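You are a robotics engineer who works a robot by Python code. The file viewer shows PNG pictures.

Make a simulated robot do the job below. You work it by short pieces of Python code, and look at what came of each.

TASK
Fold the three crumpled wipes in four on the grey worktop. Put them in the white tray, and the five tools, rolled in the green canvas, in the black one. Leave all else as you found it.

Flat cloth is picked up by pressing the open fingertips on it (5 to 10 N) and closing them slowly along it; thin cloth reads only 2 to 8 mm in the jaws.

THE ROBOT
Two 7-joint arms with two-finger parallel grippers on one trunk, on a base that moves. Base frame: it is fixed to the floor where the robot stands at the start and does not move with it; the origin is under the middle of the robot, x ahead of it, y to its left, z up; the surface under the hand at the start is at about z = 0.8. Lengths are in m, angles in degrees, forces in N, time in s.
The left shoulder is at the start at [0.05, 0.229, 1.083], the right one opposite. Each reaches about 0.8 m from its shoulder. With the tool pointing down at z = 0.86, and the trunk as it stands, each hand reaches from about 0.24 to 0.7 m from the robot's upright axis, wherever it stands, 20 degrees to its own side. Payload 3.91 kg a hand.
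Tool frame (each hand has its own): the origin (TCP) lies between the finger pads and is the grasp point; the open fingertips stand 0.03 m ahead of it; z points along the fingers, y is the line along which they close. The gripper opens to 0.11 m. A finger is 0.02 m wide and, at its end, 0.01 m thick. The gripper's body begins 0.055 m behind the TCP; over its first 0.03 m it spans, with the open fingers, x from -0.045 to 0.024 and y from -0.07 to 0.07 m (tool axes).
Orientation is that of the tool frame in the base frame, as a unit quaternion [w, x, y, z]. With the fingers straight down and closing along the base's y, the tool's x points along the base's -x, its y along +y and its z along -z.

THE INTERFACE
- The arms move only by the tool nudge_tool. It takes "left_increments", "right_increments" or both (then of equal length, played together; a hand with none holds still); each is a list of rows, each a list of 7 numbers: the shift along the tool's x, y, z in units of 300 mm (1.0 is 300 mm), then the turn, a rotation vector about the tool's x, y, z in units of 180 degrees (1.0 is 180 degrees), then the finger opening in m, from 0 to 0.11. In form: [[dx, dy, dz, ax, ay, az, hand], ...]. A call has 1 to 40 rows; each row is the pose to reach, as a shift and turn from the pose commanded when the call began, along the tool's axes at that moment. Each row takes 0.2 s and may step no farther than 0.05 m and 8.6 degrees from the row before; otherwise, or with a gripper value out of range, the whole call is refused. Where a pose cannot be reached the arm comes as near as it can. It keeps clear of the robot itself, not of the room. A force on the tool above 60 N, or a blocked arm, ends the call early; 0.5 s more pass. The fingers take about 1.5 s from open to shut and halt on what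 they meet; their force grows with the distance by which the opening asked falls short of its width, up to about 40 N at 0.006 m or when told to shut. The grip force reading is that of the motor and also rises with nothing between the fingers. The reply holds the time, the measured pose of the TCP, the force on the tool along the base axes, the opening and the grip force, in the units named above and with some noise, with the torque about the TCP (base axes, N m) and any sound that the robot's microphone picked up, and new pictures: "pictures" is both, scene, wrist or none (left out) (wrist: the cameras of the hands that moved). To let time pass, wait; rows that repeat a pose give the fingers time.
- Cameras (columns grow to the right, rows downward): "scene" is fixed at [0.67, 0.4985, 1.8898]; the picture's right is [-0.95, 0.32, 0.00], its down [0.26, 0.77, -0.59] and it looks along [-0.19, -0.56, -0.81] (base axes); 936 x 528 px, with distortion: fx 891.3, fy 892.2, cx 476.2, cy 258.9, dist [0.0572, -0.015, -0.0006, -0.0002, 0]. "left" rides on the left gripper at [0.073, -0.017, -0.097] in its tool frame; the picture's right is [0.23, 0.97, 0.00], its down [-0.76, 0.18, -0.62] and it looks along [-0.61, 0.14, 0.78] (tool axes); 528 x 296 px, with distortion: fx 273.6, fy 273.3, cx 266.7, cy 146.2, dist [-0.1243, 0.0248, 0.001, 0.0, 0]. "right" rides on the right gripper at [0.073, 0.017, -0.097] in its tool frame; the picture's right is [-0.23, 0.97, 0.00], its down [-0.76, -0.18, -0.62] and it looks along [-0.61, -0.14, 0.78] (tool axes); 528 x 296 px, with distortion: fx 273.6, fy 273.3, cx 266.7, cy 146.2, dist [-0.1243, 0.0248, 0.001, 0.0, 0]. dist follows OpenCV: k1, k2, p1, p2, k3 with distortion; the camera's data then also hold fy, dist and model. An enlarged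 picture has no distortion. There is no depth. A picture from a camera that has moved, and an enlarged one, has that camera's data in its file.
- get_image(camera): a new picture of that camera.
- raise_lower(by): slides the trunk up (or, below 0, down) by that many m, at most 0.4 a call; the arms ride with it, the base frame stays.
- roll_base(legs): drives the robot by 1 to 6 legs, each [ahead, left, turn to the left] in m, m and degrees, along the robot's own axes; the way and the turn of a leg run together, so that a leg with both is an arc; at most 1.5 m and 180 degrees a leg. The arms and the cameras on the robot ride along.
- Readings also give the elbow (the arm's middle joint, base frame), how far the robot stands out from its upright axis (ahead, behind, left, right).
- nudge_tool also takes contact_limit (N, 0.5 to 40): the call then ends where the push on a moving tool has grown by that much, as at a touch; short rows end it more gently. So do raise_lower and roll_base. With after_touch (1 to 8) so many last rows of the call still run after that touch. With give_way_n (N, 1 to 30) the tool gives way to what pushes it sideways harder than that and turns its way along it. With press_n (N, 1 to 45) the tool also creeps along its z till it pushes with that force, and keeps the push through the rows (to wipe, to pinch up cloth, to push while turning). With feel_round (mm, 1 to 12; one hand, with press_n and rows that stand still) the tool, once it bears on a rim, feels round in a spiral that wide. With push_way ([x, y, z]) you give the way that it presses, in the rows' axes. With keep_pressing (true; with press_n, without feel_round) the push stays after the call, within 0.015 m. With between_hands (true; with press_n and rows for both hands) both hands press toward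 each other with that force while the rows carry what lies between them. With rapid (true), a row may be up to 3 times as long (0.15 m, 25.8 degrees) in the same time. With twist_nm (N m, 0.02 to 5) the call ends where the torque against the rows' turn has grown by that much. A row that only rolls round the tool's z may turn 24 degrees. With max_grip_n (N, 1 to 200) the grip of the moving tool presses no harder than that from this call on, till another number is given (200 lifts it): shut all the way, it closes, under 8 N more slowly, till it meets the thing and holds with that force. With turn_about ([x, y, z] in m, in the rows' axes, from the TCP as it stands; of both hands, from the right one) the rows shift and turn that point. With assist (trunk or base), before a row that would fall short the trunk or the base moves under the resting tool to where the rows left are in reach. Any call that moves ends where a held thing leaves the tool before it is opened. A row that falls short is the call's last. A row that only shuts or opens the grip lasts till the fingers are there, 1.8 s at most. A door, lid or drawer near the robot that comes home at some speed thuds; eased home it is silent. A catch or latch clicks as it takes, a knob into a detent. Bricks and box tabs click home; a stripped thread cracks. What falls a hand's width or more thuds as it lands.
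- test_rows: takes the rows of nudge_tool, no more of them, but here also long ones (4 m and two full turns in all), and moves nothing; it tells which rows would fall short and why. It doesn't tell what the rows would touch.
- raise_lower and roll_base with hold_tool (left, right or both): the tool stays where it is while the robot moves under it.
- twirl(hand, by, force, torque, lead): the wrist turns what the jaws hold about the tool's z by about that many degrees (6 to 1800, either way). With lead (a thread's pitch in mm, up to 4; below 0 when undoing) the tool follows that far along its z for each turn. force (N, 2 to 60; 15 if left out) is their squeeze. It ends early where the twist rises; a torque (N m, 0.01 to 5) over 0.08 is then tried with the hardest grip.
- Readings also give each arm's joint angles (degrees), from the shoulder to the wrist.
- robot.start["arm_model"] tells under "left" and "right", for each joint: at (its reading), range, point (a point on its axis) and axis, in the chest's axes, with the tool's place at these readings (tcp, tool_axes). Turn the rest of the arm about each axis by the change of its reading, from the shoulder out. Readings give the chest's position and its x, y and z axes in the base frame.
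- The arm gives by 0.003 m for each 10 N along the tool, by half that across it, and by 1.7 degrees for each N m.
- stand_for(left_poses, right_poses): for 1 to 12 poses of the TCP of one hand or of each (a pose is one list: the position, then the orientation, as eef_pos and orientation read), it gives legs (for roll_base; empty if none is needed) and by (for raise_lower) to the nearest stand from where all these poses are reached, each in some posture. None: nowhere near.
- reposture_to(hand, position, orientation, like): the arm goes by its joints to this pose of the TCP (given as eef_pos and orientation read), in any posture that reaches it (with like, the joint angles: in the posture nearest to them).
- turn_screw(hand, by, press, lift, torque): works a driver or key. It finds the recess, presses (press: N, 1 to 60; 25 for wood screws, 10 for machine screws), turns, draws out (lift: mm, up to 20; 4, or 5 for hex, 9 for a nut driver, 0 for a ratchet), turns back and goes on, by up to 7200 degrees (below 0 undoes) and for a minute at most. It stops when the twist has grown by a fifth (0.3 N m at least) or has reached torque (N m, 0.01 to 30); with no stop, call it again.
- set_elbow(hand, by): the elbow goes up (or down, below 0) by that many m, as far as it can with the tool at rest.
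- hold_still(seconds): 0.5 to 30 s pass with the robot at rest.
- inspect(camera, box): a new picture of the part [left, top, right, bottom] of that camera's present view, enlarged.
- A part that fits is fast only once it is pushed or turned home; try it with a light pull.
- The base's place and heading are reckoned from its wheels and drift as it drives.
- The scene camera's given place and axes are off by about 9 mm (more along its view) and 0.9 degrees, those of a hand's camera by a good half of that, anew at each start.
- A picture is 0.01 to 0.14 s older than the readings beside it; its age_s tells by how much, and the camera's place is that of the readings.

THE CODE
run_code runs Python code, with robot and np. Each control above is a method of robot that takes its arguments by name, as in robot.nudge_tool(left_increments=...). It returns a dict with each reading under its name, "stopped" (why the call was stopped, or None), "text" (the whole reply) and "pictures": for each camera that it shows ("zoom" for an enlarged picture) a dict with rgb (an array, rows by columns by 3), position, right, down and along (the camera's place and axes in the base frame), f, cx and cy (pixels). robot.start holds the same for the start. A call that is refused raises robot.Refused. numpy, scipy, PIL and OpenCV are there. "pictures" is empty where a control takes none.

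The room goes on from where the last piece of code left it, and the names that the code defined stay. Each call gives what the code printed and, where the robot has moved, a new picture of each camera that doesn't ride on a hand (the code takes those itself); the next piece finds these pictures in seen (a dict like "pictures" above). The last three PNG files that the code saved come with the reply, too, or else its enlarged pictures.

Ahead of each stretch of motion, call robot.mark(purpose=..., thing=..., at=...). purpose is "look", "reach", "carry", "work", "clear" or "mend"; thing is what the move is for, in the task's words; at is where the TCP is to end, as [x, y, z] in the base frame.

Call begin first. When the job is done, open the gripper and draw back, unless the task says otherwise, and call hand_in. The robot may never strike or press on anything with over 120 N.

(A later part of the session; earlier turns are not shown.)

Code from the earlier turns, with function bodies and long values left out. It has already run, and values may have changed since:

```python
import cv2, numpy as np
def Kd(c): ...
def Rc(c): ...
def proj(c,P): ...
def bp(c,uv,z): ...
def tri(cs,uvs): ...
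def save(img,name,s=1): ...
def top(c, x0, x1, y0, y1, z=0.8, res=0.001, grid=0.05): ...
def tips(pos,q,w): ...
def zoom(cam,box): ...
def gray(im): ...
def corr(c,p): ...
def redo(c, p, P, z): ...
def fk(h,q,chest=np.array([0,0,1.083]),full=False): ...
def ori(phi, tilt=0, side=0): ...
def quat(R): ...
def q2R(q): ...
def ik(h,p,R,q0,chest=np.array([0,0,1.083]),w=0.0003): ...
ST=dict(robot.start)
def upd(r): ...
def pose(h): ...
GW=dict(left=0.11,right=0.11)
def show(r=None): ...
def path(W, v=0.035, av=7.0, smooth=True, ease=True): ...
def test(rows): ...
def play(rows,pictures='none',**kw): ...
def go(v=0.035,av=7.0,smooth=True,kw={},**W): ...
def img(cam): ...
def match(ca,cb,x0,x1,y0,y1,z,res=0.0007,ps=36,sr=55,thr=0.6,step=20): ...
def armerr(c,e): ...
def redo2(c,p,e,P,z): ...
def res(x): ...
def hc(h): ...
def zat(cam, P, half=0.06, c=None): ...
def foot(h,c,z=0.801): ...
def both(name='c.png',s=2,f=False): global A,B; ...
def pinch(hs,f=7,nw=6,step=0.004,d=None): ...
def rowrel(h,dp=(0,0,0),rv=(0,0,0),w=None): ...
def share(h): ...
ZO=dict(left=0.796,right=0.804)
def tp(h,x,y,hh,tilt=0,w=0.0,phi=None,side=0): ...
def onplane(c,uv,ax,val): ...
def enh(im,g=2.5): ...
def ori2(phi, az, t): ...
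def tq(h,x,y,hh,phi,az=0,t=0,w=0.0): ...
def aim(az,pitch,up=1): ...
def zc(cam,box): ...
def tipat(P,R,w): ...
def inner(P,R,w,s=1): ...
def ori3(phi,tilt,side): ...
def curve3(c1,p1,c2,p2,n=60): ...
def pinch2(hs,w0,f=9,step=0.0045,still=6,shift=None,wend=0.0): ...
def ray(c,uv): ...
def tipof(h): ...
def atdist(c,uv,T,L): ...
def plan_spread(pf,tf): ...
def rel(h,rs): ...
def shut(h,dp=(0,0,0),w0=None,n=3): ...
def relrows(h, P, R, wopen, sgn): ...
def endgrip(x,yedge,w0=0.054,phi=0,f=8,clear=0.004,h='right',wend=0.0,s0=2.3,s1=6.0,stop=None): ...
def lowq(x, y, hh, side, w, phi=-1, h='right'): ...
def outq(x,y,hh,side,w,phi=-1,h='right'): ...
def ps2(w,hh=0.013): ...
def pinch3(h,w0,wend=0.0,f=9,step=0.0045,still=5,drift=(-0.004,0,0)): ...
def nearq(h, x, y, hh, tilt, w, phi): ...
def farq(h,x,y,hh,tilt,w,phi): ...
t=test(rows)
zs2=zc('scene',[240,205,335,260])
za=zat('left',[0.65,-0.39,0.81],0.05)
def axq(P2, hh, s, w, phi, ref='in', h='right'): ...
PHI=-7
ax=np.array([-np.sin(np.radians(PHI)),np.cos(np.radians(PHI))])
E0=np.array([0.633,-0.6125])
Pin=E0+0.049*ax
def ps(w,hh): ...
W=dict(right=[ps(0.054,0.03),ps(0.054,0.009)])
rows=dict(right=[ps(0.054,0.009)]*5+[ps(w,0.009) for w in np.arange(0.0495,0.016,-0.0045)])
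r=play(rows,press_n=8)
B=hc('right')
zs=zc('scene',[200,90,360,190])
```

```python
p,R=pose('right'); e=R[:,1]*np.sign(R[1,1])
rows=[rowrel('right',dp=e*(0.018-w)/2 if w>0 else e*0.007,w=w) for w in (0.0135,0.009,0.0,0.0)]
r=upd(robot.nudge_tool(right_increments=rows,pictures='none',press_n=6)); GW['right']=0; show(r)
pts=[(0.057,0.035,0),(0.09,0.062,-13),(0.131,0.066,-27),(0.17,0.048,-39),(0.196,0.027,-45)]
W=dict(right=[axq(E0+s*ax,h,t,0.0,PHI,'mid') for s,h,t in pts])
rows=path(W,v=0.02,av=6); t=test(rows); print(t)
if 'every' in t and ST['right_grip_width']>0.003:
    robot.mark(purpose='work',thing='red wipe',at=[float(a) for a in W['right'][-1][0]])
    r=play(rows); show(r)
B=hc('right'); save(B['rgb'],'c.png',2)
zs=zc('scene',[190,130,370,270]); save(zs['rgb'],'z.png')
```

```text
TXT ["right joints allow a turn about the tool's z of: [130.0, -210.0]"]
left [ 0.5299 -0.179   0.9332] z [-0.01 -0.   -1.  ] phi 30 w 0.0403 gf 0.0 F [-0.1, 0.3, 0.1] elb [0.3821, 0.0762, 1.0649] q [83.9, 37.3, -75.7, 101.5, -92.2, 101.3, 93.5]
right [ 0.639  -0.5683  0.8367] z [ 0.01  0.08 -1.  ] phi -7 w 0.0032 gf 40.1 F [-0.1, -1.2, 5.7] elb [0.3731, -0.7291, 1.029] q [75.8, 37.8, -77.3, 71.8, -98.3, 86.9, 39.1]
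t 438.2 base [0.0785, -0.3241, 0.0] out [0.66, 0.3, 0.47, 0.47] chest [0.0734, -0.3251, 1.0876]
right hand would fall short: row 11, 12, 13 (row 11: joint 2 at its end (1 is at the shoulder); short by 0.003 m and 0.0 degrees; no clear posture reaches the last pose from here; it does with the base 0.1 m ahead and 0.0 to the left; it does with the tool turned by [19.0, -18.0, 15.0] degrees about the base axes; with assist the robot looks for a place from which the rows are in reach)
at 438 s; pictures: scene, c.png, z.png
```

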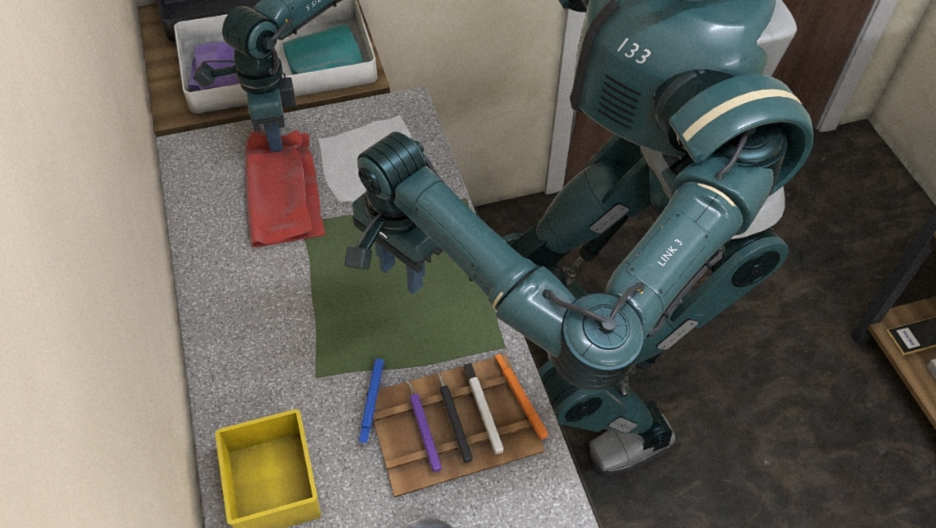

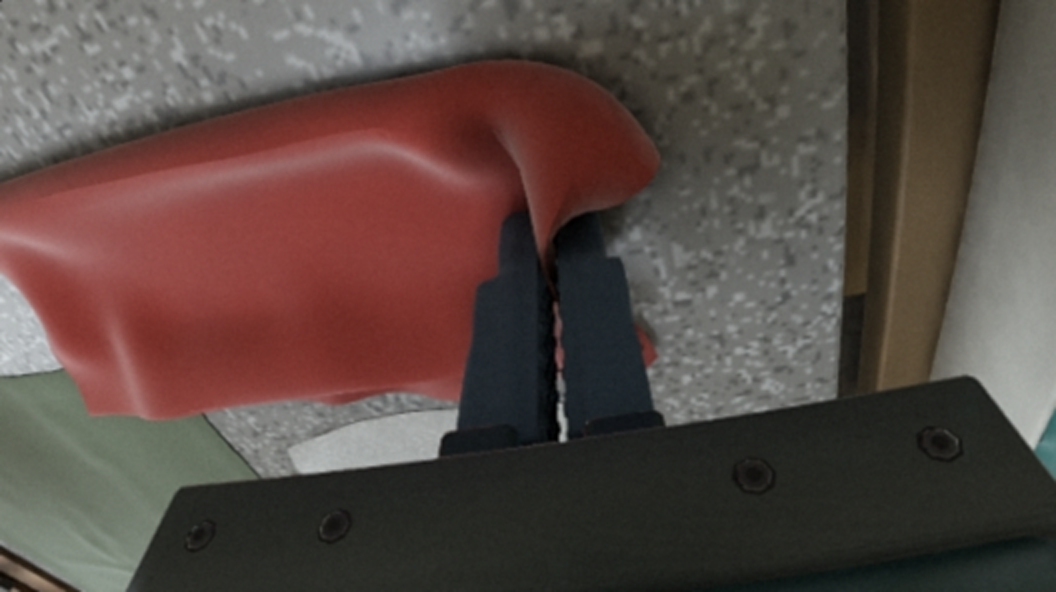

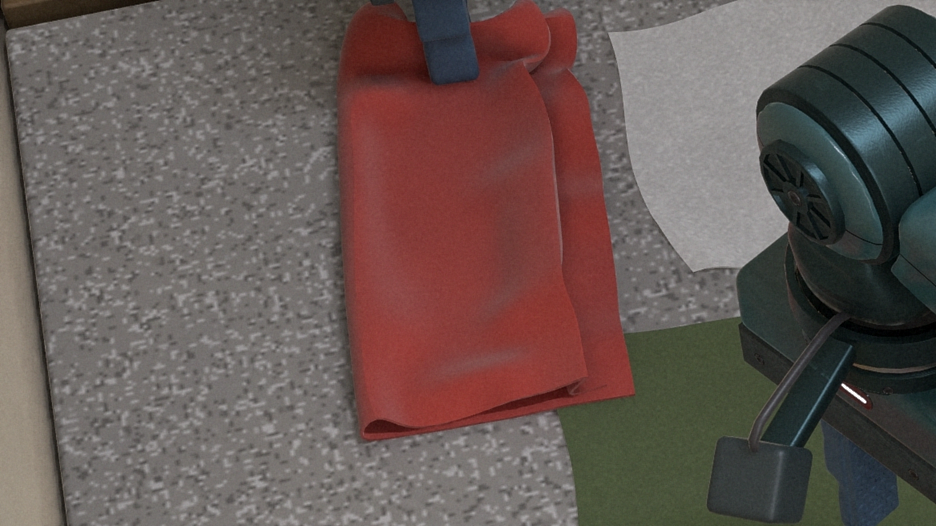

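```python
W=dict(right=[axq(E0+0.052*ax,0.018,3,0.0,PHI,'mid'),axq(E0+0.06*ax,0.038,0,0.0,PHI,'mid')])
robot.mark(purpose='work',thing='red wipe',at=[0.657,-0.40,0.85])
go(v=0.02,av=6,**W)
r=upd(robot.roll_base(legs=[[-0.004,0.09,0]],hold_tool='right')); show(r)
B=hc('right'); save(B['rgb'],'c.png',2)
zs=zc('scene',[190,100,370,270]); save(zs['rgb'],'z.png')
```

```text
TXT ["right joints allow a turn about the tool's z of: [130.0, -210.0]"]
left [ 0.5303 -0.1792  0.933 ] z [-0.01 -0.   -1.  ] phi 30 w 0.0403 gf 0.1 F [0.2, 0.4, 0.2] elb [0.3821, 0.0762, 1.0649] q [84.0, 37.3, -75.7, 101.5, -92.2, 101.3, 93.5]
right [ 0.6404 -0.5528  0.8704] z [-0.  0. -1.] phi -7 w 0.0032 gf 39.9 F [-0.2, 0.2, 0.4] elb [0.387, -0.7132, 1.0471] q [80.4, 34.3, -78.4, 71.4, -99.1, 93.3, 43.2]
t 439.3 base [0.0785, -0.3241, 0.0] out [0.67, 0.3, 0.47, 0.45] chest [0.0738, -0.3251, 1.0876]
left [ 0.5284 -0.0881  0.9332] z [-0.01 -0.   -1.  ] phi 30 w 0.0403 gf 0.0 F [0.0, 0.8, 0.5] elb [0.38, 0.1668, 1.0648] q [83.9, 37.3, -75.7, 101.5, -92.2, 101.3, 93.5]
right [ 0.6413 -0.5518  0.8707] z [-0.    0.01 -1.  ] phi -7 w 0.0032 gf 39.9 F [-0.1, 0.2, 0.2] elb [0.36, -0.657, 1.0499] q [80.2, 42.1, -77.5, 67.3, -98.6, 92.6, 31.4]
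t 441.6 base [0.072, -0.2356, -0.4] out [0.67, 0.3, 0.47, 0.48] chest [0.0716, -0.2327, 1.0877]
at 442 s; pictures: scene, c.png, z.png
```

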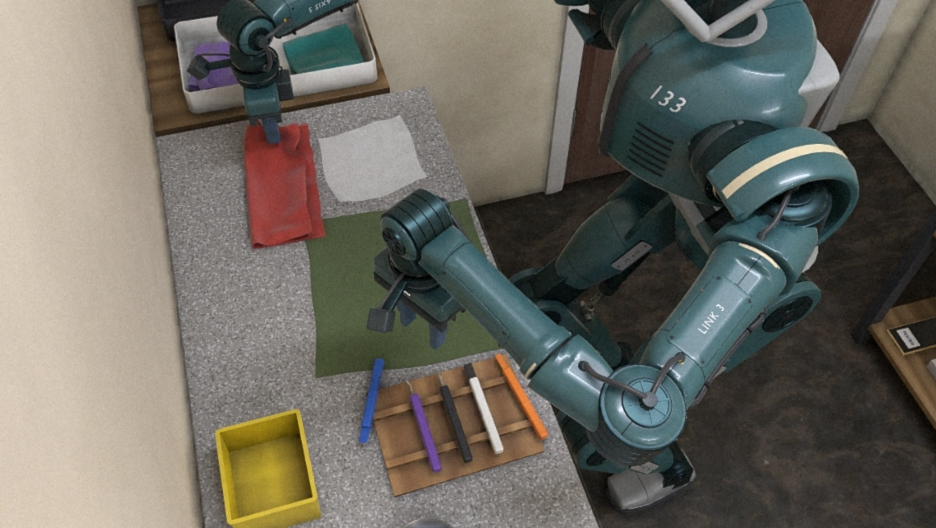

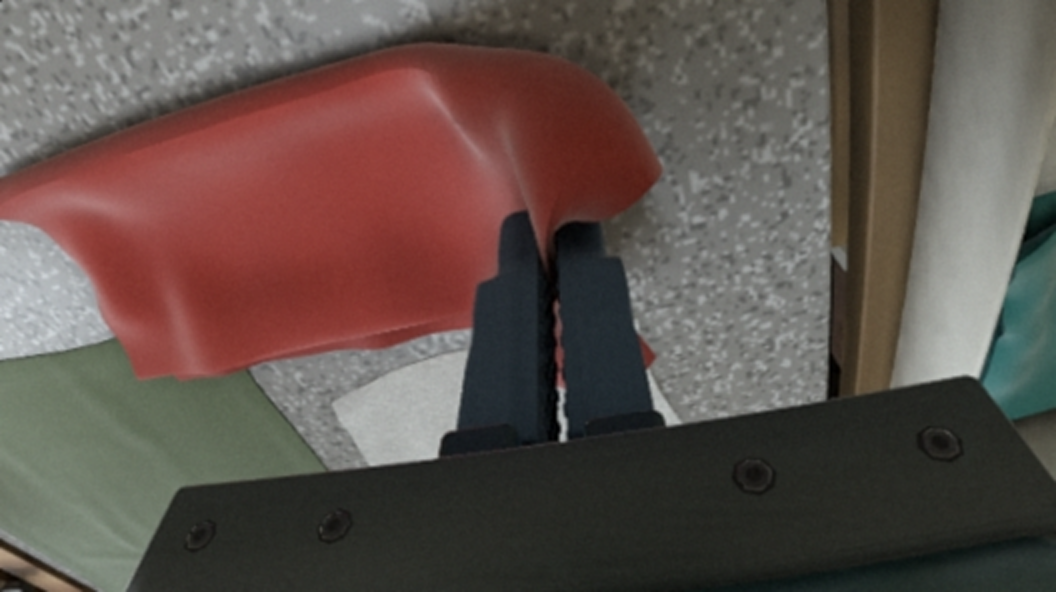

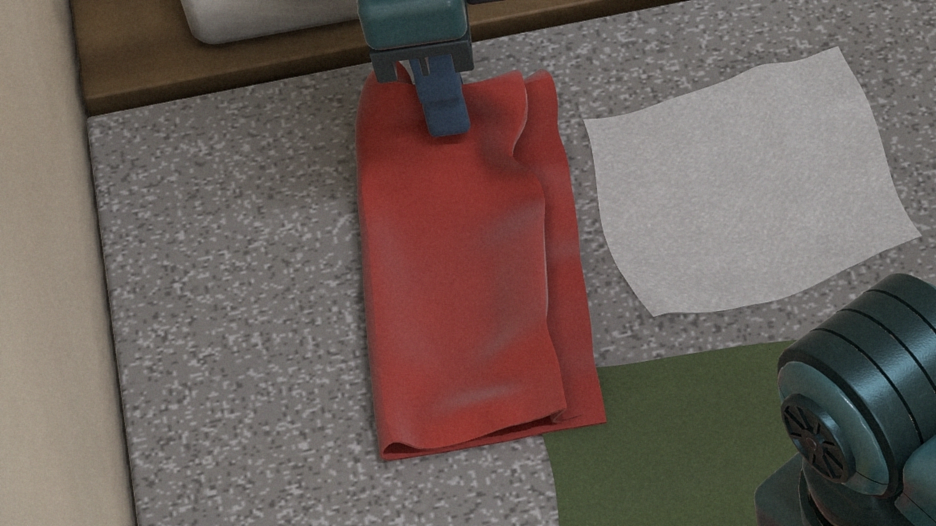

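```python
pts=[(0.085,0.066,-13),(0.125,0.072,-30),(0.163,0.055,-44)]
W=dict(right=[axq(E0+s*ax,h,t,0.0,PHI,'mid') for s,h,t in pts])
rows=path(W,v=0.02,av=6); t=test(rows); print(t)
if 'every' in t:
    r=play(rows); show(r)
B=hc('right'); save(B['rgb'],'c.png',2)
zs=zc('scene',[190,130,370,270]); save(zs['rgb'],'z.png')
A=hc('left'); save(A['rgb'],'a.png',2)
```

```text
every row is in reach
TXT ["right joints allow a turn about the tool's z of: [130.0, -210.0]"]
left [ 0.5283 -0.0884  0.9334] z [-0.01 -0.   -1.  ] phi 30 w 0.0403 gf 0.0 F [0.0, 0.4, 0.3] elb [0.3799, 0.1669, 1.0661] q [83.9, 37.3, -75.8, 101.5, -92.3, 101.3, 93.5]
right [ 0.6549 -0.4296  0.8819] z [-0.08 -0.69 -0.72] phi -7 w 0.0032 gf 40.5 F [-0.1, 0.0, 0.2] elb [0.4311, -0.4689, 1.081] q [89.9, 4.4, -108.2, 45.3, -107.8, 109.1, 44.2]
t 443.8 base [0.0719, -0.2358, -0.3] out [0.69, 0.3, 0.47, 0.3] chest [0.0715, -0.2331, 1.0881]
at 444 s; pictures: scene, c.png, z.png, a.png
```

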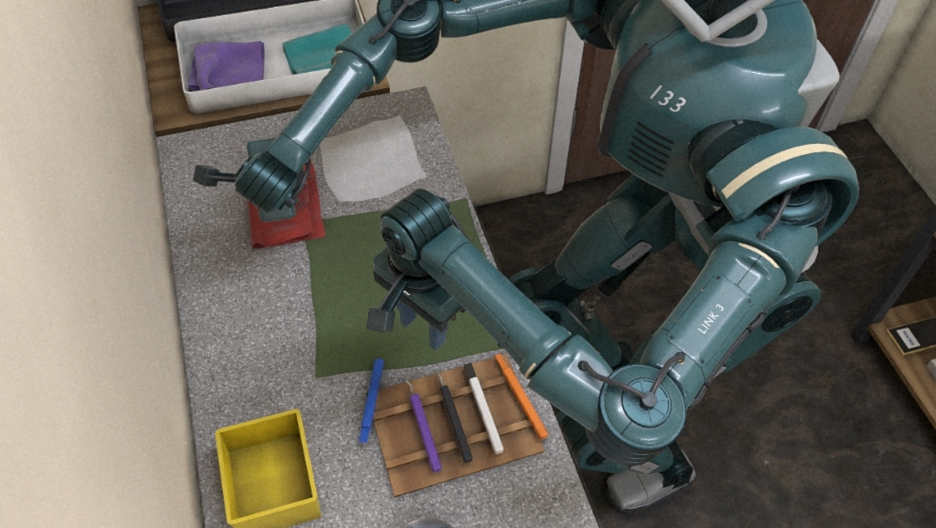

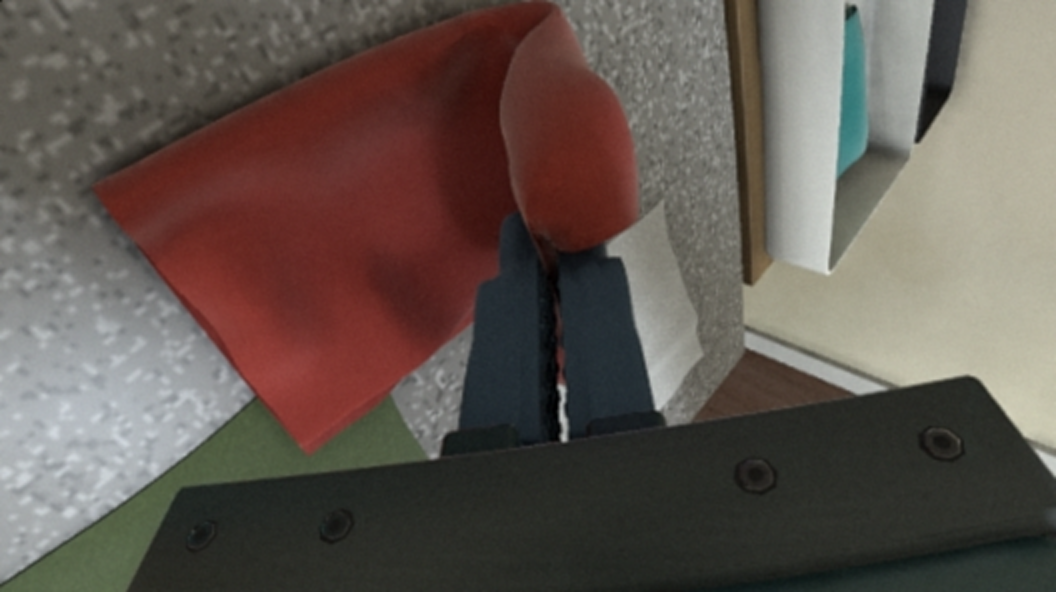

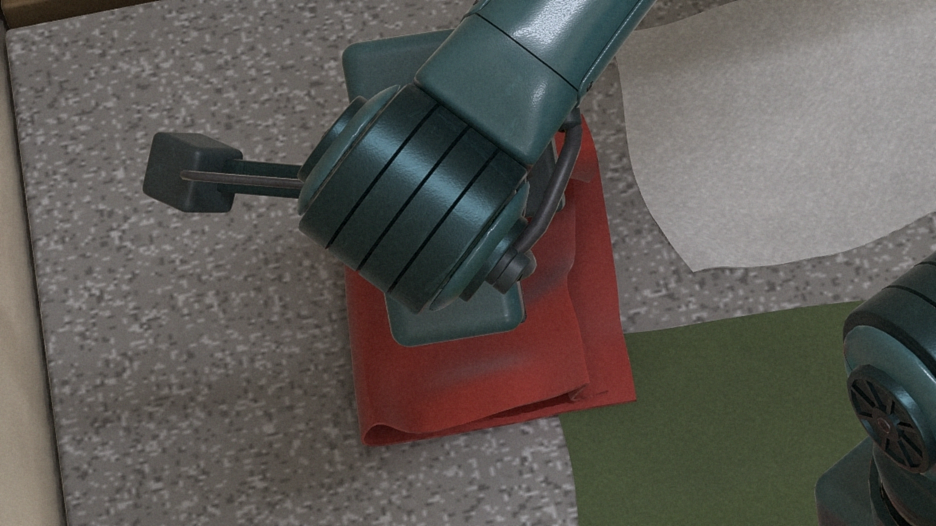

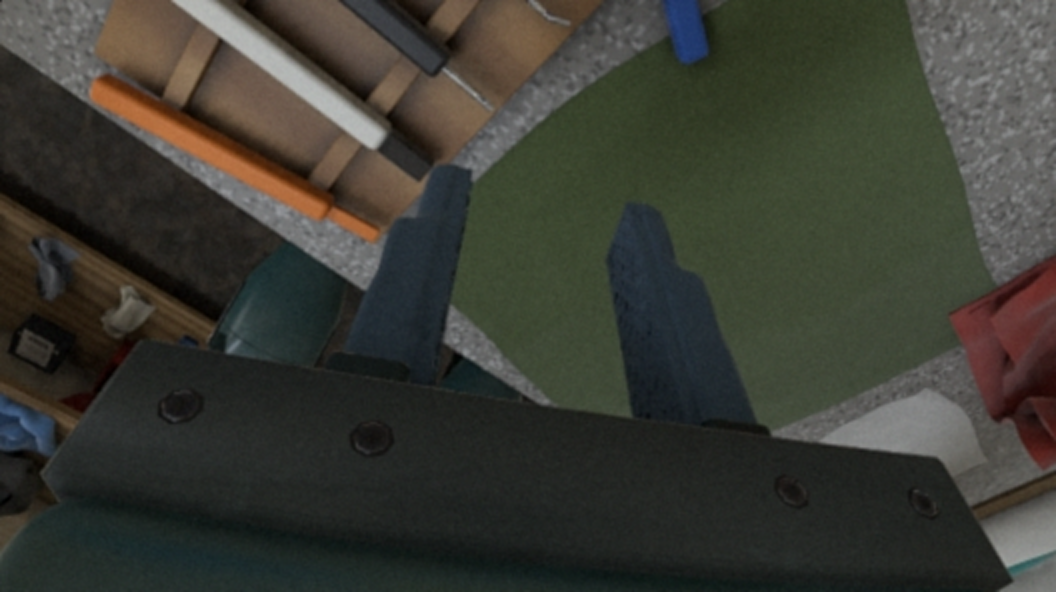

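```python
le=bp(B,[(95/2,187/2),(308/2,453/2)],0.804); print(le,(le[:,:2]-E0)@ax)
W=dict(right=[axq(E0+s*ax,h,t,0.0,PHI,'mid') for s,h,t in [(0.187,0.04,-48),(0.203,0.025,-50)]])
rows=path(W,v=0.016,av=5)
for s,h,t,w in [(0.205,0.021,-50,0.0),(0.206,0.02,-49,0.014),(0.207,0.019,-48,0.026),(0.212,0.018,-44,0.036),(0.221,0.017,-39,0.045),(0.232,0.017,-32,0.052),(0.242,0.018,-25,0.058),(0.25,0.019,-19,0.062),(0.253,0.02,-16,0.062)]:
    rows['right'].append(axq(E0+s*ax,h,t,w,PHI,'in'))
t=test(rows); print(t)
if 'every' in t:
    robot.mark(purpose='work',thing='red wipe',at=[float(a) for a in rows['right'][-1][0]])
    r=play(rows); show(r)
B=hc('right'); save(foot('right',B,0.806),'c.png',2)
zs=zc('scene',[190,130,370,270]); save(zs['rgb'],'z.png')
```

```text
[[ 0.7117 -0.3732  0.804 ]
 [ 0.6056 -0.3627  0.804 ]] [0.2471 0.2446]
every row is in reach
TXT ["right joints allow a turn about the tool's z of: [120.0, -220.0]"]
left [ 0.5283 -0.0885  0.9333] z [-0.01 -0.   -1.  ] phi 30 w 0.0403 gf 0.1 F [0.1, 0.3, -0.3] elb [0.38, 0.1669, 1.065] q [84.0, 37.3, -75.7, 101.5, -92.2, 101.3, 93.5]
right [ 0.6613 -0.3839  0.8615] z [-0.03 -0.28 -0.96] phi -7 w 0.0618 gf 0.0 F [-0.1, -0.1, 0.3] elb [0.4268, -0.5089, 1.075] q [88.1, 12.0, -96.0, 52.5, -98.6, 95.8, 47.6]
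t 447.6 base [0.0719, -0.2358, -0.3] out [0.69, 0.3, 0.47, 0.34] chest [0.0714, -0.2332, 1.0876]
at 448 s; pictures: scene, c.png, z.png
```

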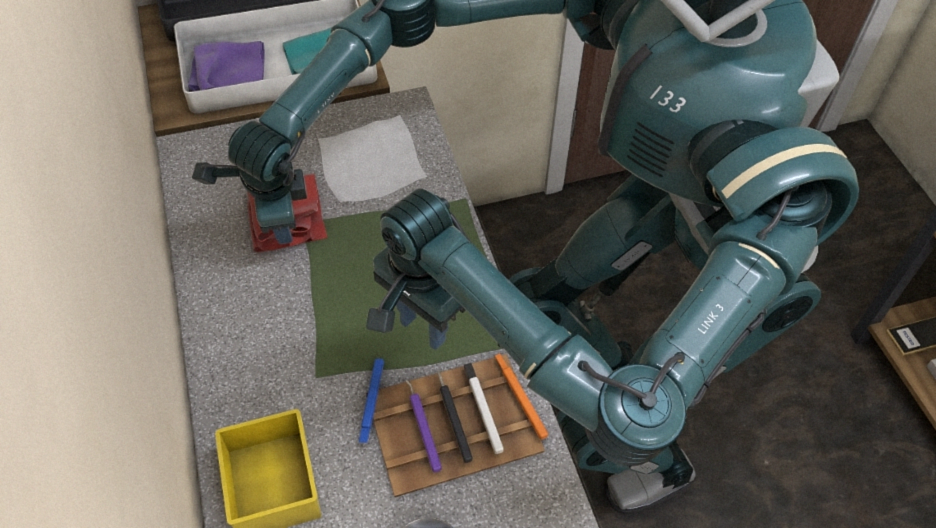

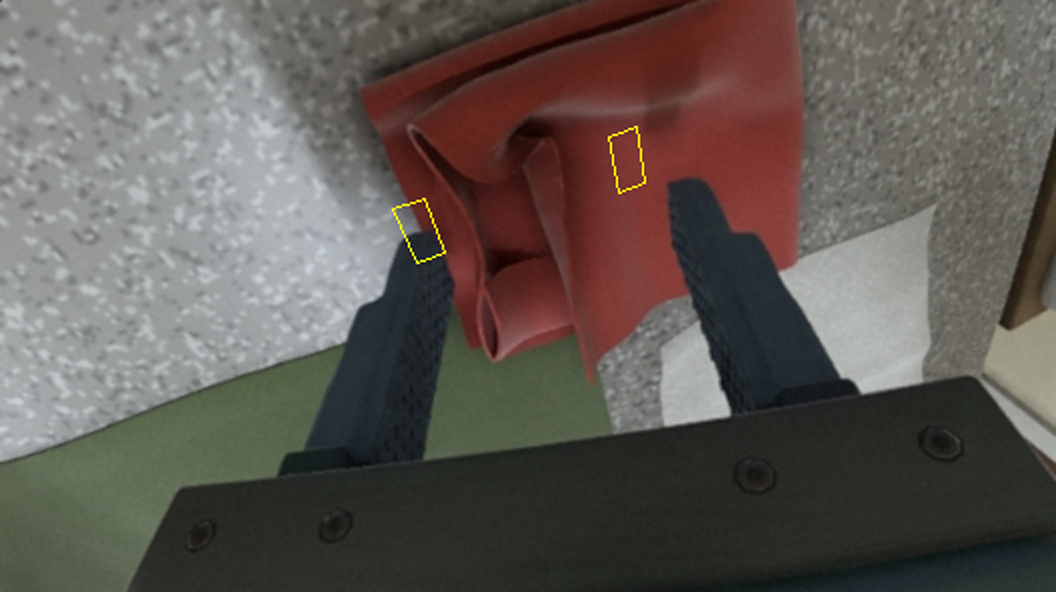

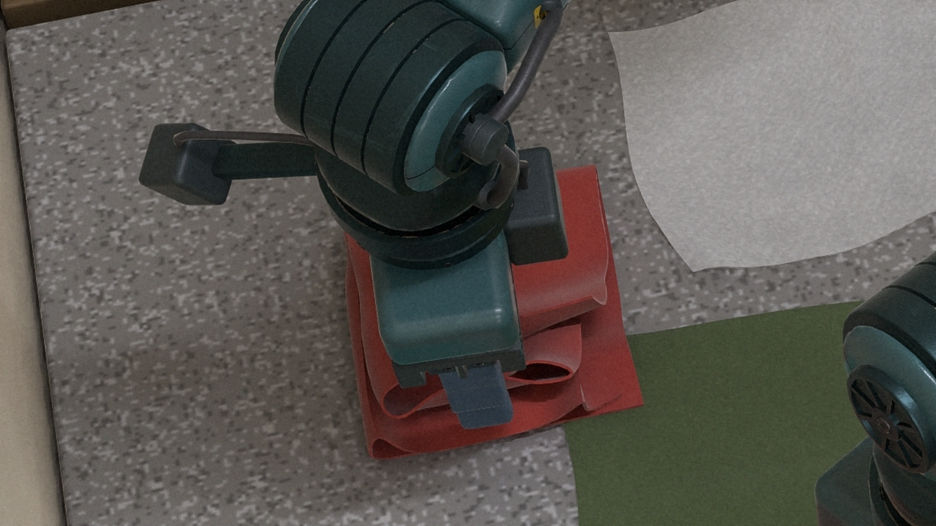

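```python
zb=zc('right',[170,30,350,200]); save(enh(zb['rgb'],1.2),'zb.png',2)
zs2=zc('scene',[240,190,340,260]); save(enh(zs2['rgb'],1.2),'z.png')
A=hc('left'); za=zat('left',[0.64,-0.39,0.82],0.05,A); save(enh(za['rgb'],1.4),'za.png',2)
print('hem near corner',tri([B,zs],[(592/2,383/2),(606,305)]))
print('curl',tri([B,zs],[(493/2,358/2),(575,368)]))
print('far corner',tri([B,zs],[(412/2,127/2),(388,412)]))
print(tipof('right'))
```

```text
hem near corner (array([ 0.6046, -0.3841,  0.8345]), [array([-3.7, -1.6]), array([ 1.7, -6.4])])
curl (array([ 0.6241, -0.3604,  0.8265]), [array([-0.4, -0.2]), array([ 0.4, -0.7])])
far corner (array([ 0.698 , -0.3712,  0.8146]), [array([-0.8, -0.8]), array([ 1.2, -0.9])])
[ 0.6603 -0.3923  0.8327]
at 448 s; pictures: zb.png, z.png, za.png
```

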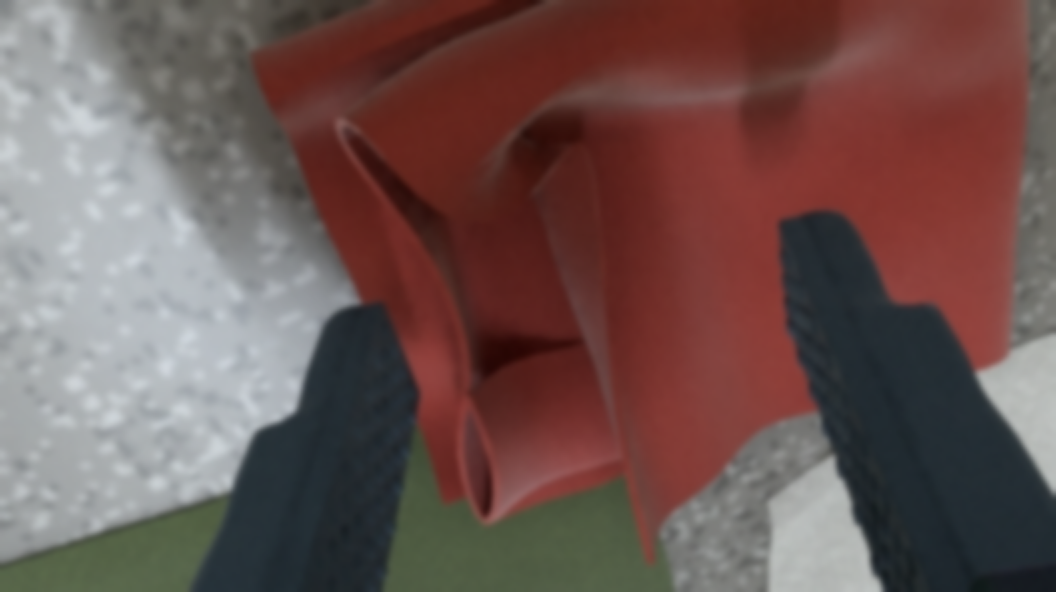

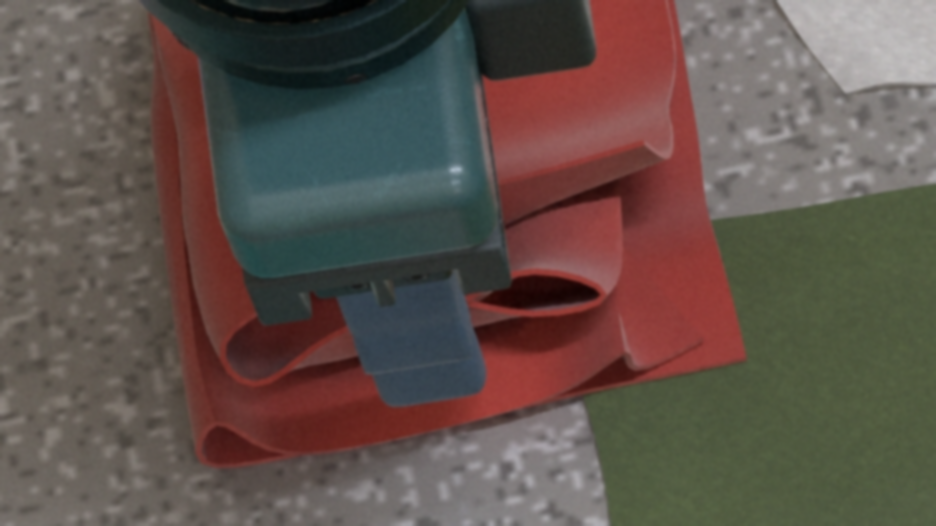

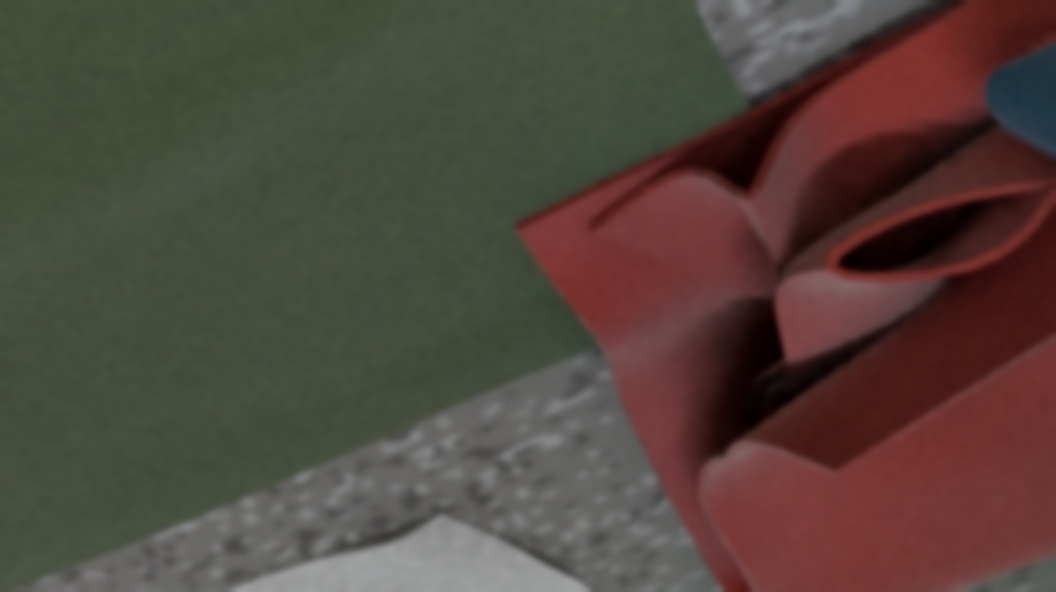

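```python
nx=np.array([np.cos(np.radians(PHI)),np.sin(np.radians(PHI))])
Q=np.array([0.642,-0.375])
pts=[(np.array([0.660,-0.363]),0.032),(Q+0.004*nx+np.array([0,0.002]),0.034),(Q,0.017),(Q-0.02*nx,0.015),(Q-0.048*nx,0.013)]
W=dict(right=[axq(P,h,-17,0.062,PHI,'in') for P,h in pts])
rows=path(W,v=0.011,av=5); t=test(rows); print(t,len(rows['right']))
if 'every' in t:
    robot.mark(purpose='mend',thing='red wipe',at=[float(a) for a in rows['right'][-1][0]])
    r=play(rows); show(r)
B=hc('right'); save(foot('right',B,0.806),'c.png',2)
zs=zc('scene',[230,170,350,260]); save(enh(zs['rgb'],1.2),'z.png')
A=hc('left'); za=zat('left',[0.64,-0.39,0.82],0.05,A); save(enh(za['rgb'],1.4),'za.png',2)
```

```text
every row is in reach 11
TXT ["right joints allow a turn about the tool's z of: [110.0, -230.0]"]
left [ 0.5283 -0.0884  0.9333] z [-0.01 -0.   -1.  ] phi 30 w 0.0403 gf 0.0 F [-0.2, 0.5, 0.0] elb [0.38, 0.1669, 1.065] q [84.0, 37.3, -75.7, 101.5, -92.2, 101.3, 93.5]
right [ 0.592  -0.39    0.8553] z [-0.04 -0.29 -0.96] phi -7 w 0.0618 gf 0.1 F [-0.2, 0.2, -0.1] elb [0.4119, -0.5679, 1.075] q [87.9, 23.3, -96.1, 78.6, -98.4, 97.8, 62.4]
t 450.4 base [0.0719, -0.2358, -0.3] out [0.62, 0.3, 0.47, 0.4] chest [0.0715, -0.2331, 1.0876]
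at 450 s; pictures: scene, c.png, z.png, za.png
```

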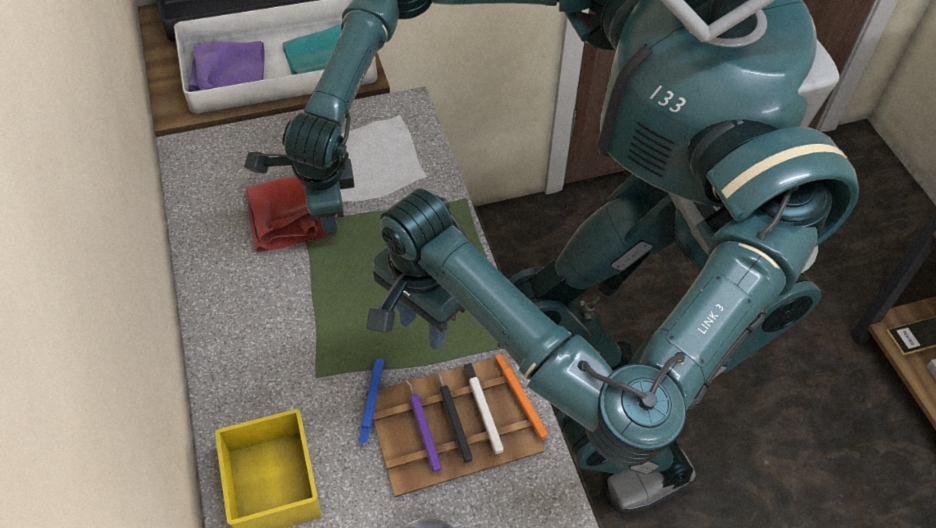

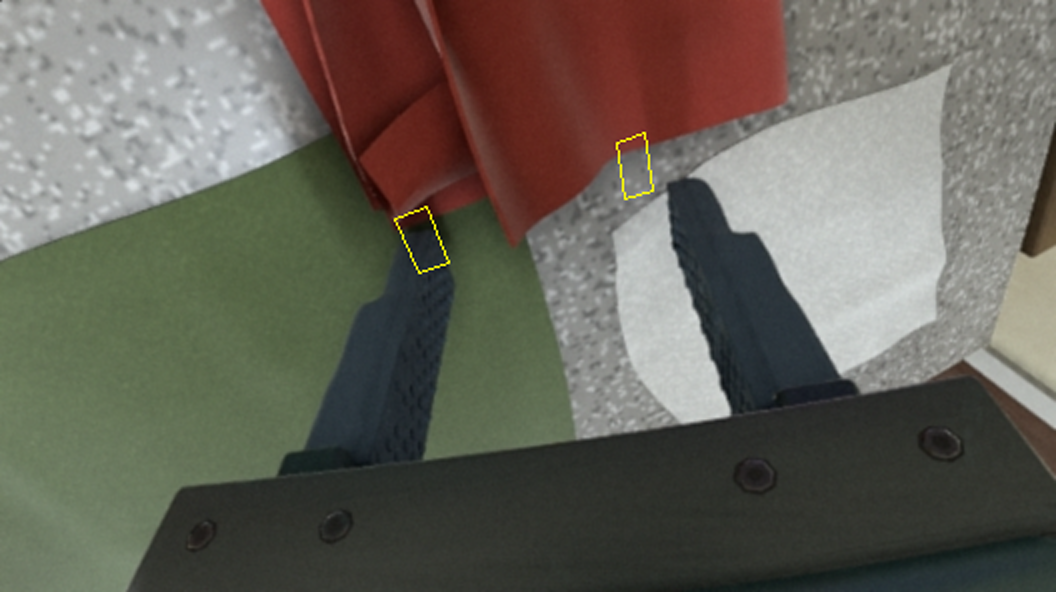

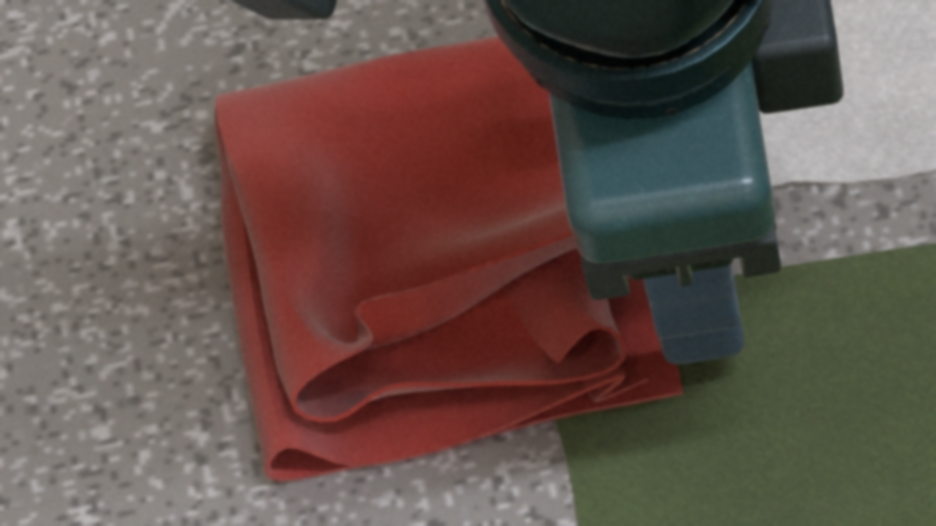

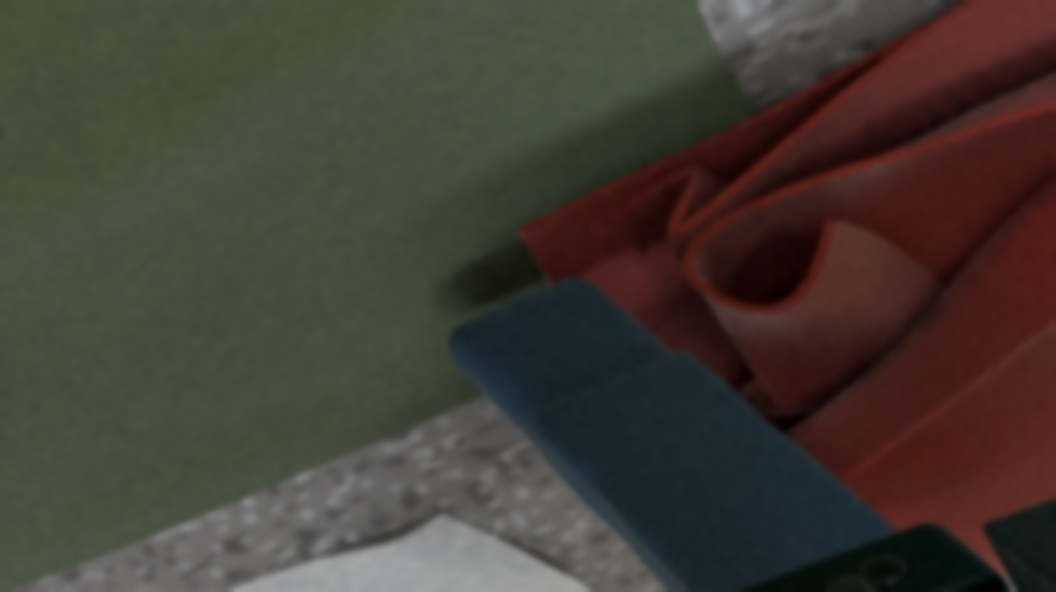

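```python
pts=[((0.598,-0.395),0.045,-12,0.04),((0.63,-0.43),0.045,-8,0.006),((0.644,-0.432),0.018,-8,0.0),((0.647,-0.405),0.015,-6,0.0),((0.651,-0.372),0.011,-3,0.0)]
W=dict(right=[axq(np.array(P),h,s,w,PHI,'mid') for P,h,s,w in pts])
rows=path(W,v=0.014,av=5); t=test(rows); print(t,len(rows['right']))
if 'every' in t:
    robot.mark(purpose='mend',thing='red wipe',at=[float(a) for a in rows['right'][-1][0]])
    r=play(rows); show(r)
B=hc('right'); save(B['rgb'],'c.png',2)
zs=zc('scene',[230,170,350,260]); save(enh(zs['rgb'],1.2),'z.png')
A=hc('left'); za=zat('left',[0.64,-0.39,0.82],0.05,A); save(enh(za['rgb'],1.4),'za.png',2)
```

```text
every row is in reach 13
TXT ["right joints allow a turn about the tool's z of: [120.0, -220.0]"]
left [ 0.5283 -0.0886  0.9333] z [-0.01 -0.   -1.  ] phi 30 w 0.0403 gf 0.1 F [0.0, 0.2, 0.2] elb [0.38, 0.1669, 1.065] q [84.0, 37.3, -75.7, 101.5, -92.2, 101.3, 93.5]
right [ 0.6512 -0.3697  0.8461] z [-0.   -0.05 -1.  ] phi -7 w 0.0 gf 2.6 F [-0.1, 0.2, 0.3] elb [0.418, -0.547, 1.059] q [84.6, 19.3, -90.3, 61.8, -95.4, 87.8, 49.2]
t 453.4 base [0.0719, -0.2358, -0.3] out [0.68, 0.3, 0.47, 0.37] chest [0.0714, -0.2332, 1.0876]
at 453 s; pictures: scene, c.png, z.png, za.png
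```

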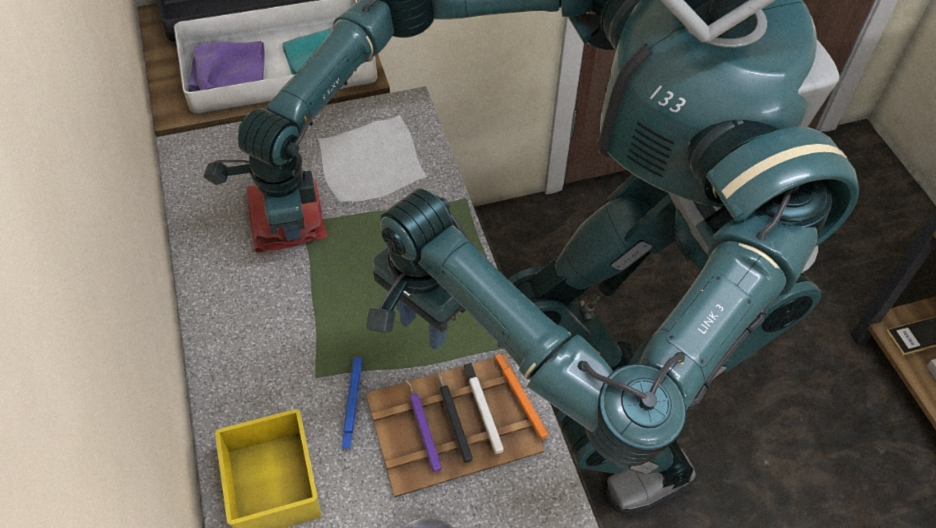

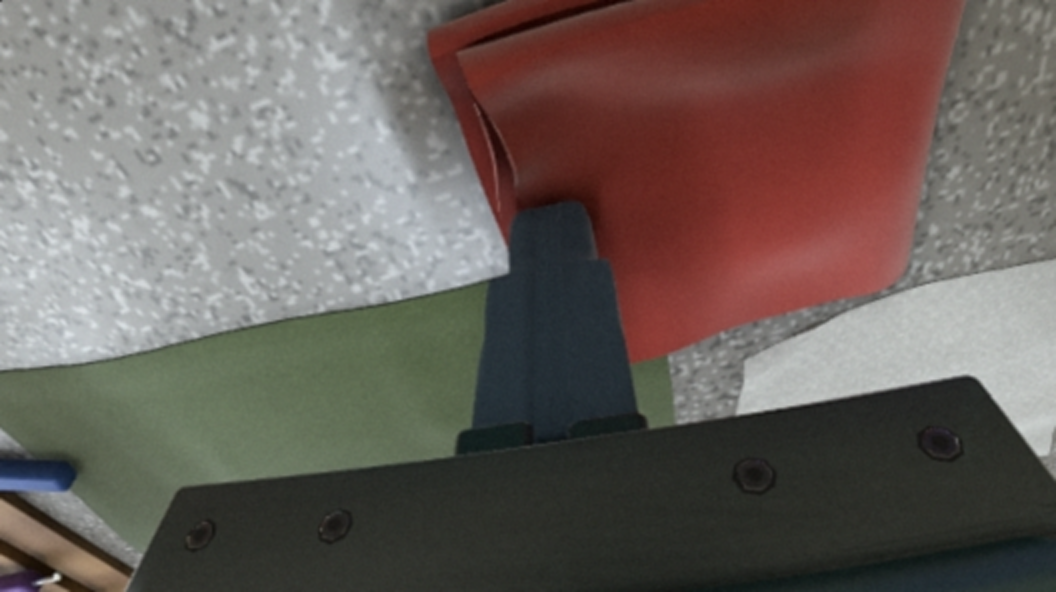

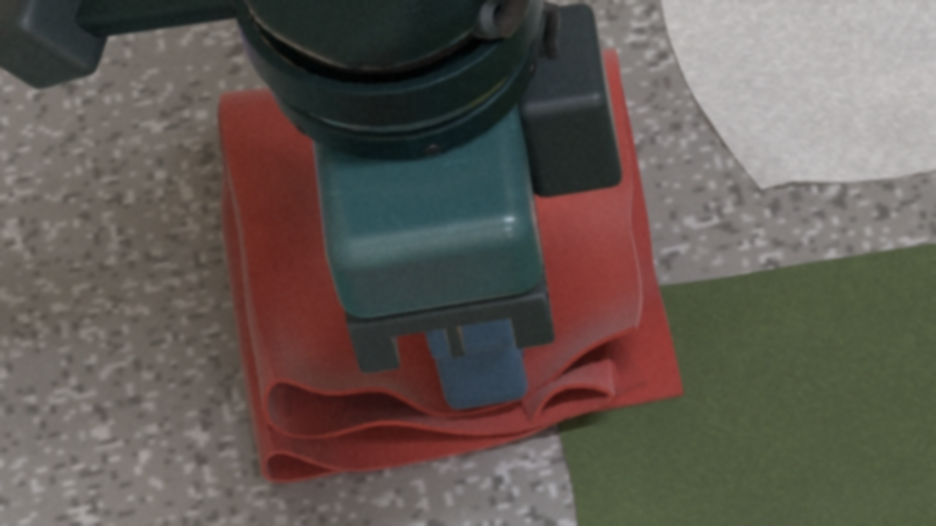

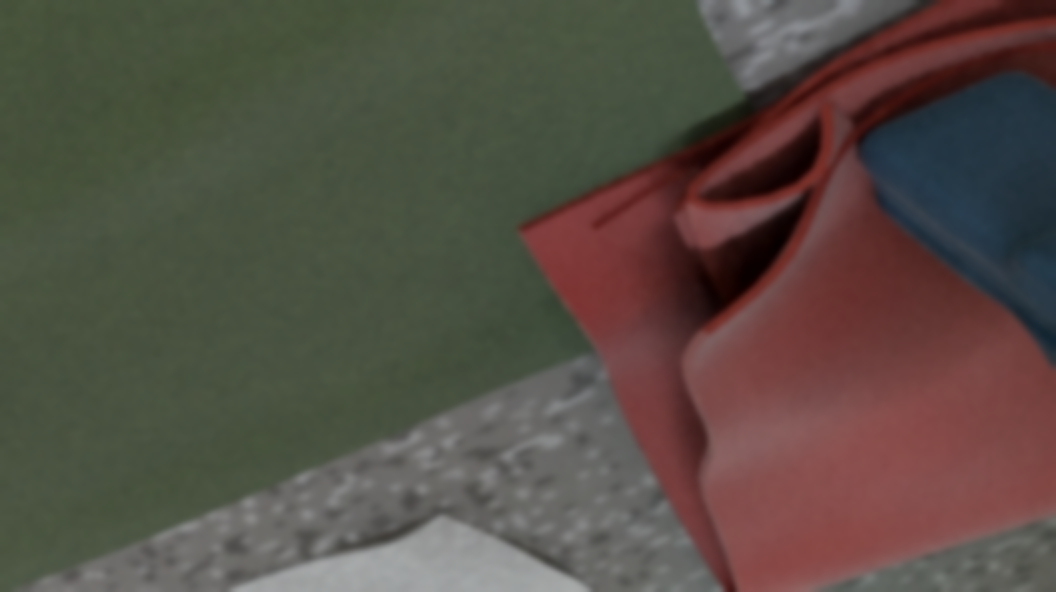

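```python
def mid(P,h,s=0,w=0.0): return axq(np.array(P),h,s,w,PHI,'mid')
seq=[((0.651,-0.372),0.0045,-1),((0.651,-0.372),0.004,0),((0.649,-0.372),0.016,0),((0.640,-0.372),0.032,0),((0.626,-0.372),0.034,0),((0.622,-0.372),0.022,0),((0.622,-0.372),0.011,0),((0.622,-0.372),0.0085,0),
     ((0.624,-0.372),0.02,0),((0.645,-0.376),0.036,0),((0.675,-0.382),0.04,0),((0.693,-0.386),0.034,0),((0.696,-0.387),0.019,0),((0.696,-0.387),0.007,0),((0.696,-0.387),0.004,0),((0.695,-0.388),0.018,0)]
rows=dict(right=[mid(*a) for a in seq])
rows['right']+=[mid((0.688,-0.40),0.038,1,0.012),mid((0.672,-0.425),0.046,2,0.026),mid((0.657,-0.448),0.044,3,0.038),mid((0.65,-0.46),0.04,4,0.042)]
t=test(rows); print(t)
if 'every' in t:
    robot.mark(purpose='work',thing='red wipe',at=[float(a) for a in rows['right'][14][0]])
    r=play(rows); show(r)
B=hc('right'); save(foot('right',B,0.803),'c.png',2)
zs=zc('scene',[230,160,350,260]); save(enh(zs['rgb'],1.2),'z.png')
save(top(zs,0.56,0.74,-0.53,-0.33,0.806,0.0003,0.01),'t.png')
```

```text
every row is in reach
TXT ["right joints allow a turn about the tool's z of: [130.0, -210.0]"]
left [ 0.5283 -0.0883  0.9332] z [-0.01 -0.   -1.  ] phi 30 w 0.0403 gf 0.2 F [-0.1, 0.5, 0.6] elb [0.38, 0.1669, 1.065] q [84.0, 37.3, -75.7, 101.5, -92.2, 101.3, 93.5]
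right [ 0.6496 -0.4629  0.8754] z [ 0.    0.07 -1.  ] phi -7 w 0.0423 gf 0.0 F [-0.2, 0.2, 0.3] elb [0.386, -0.622, 1.0661] q [85.1, 34.3, -85.6, 67.4, -90.9, 87.6, 39.5]
t 457.9 base [0.0719, -0.2358, -0.3] out [0.68, 0.3, 0.47, 0.45] chest [0.0715, -0.2331, 1.0876]
at 458 s; pictures: scene, c.png, z.png, t.png
```

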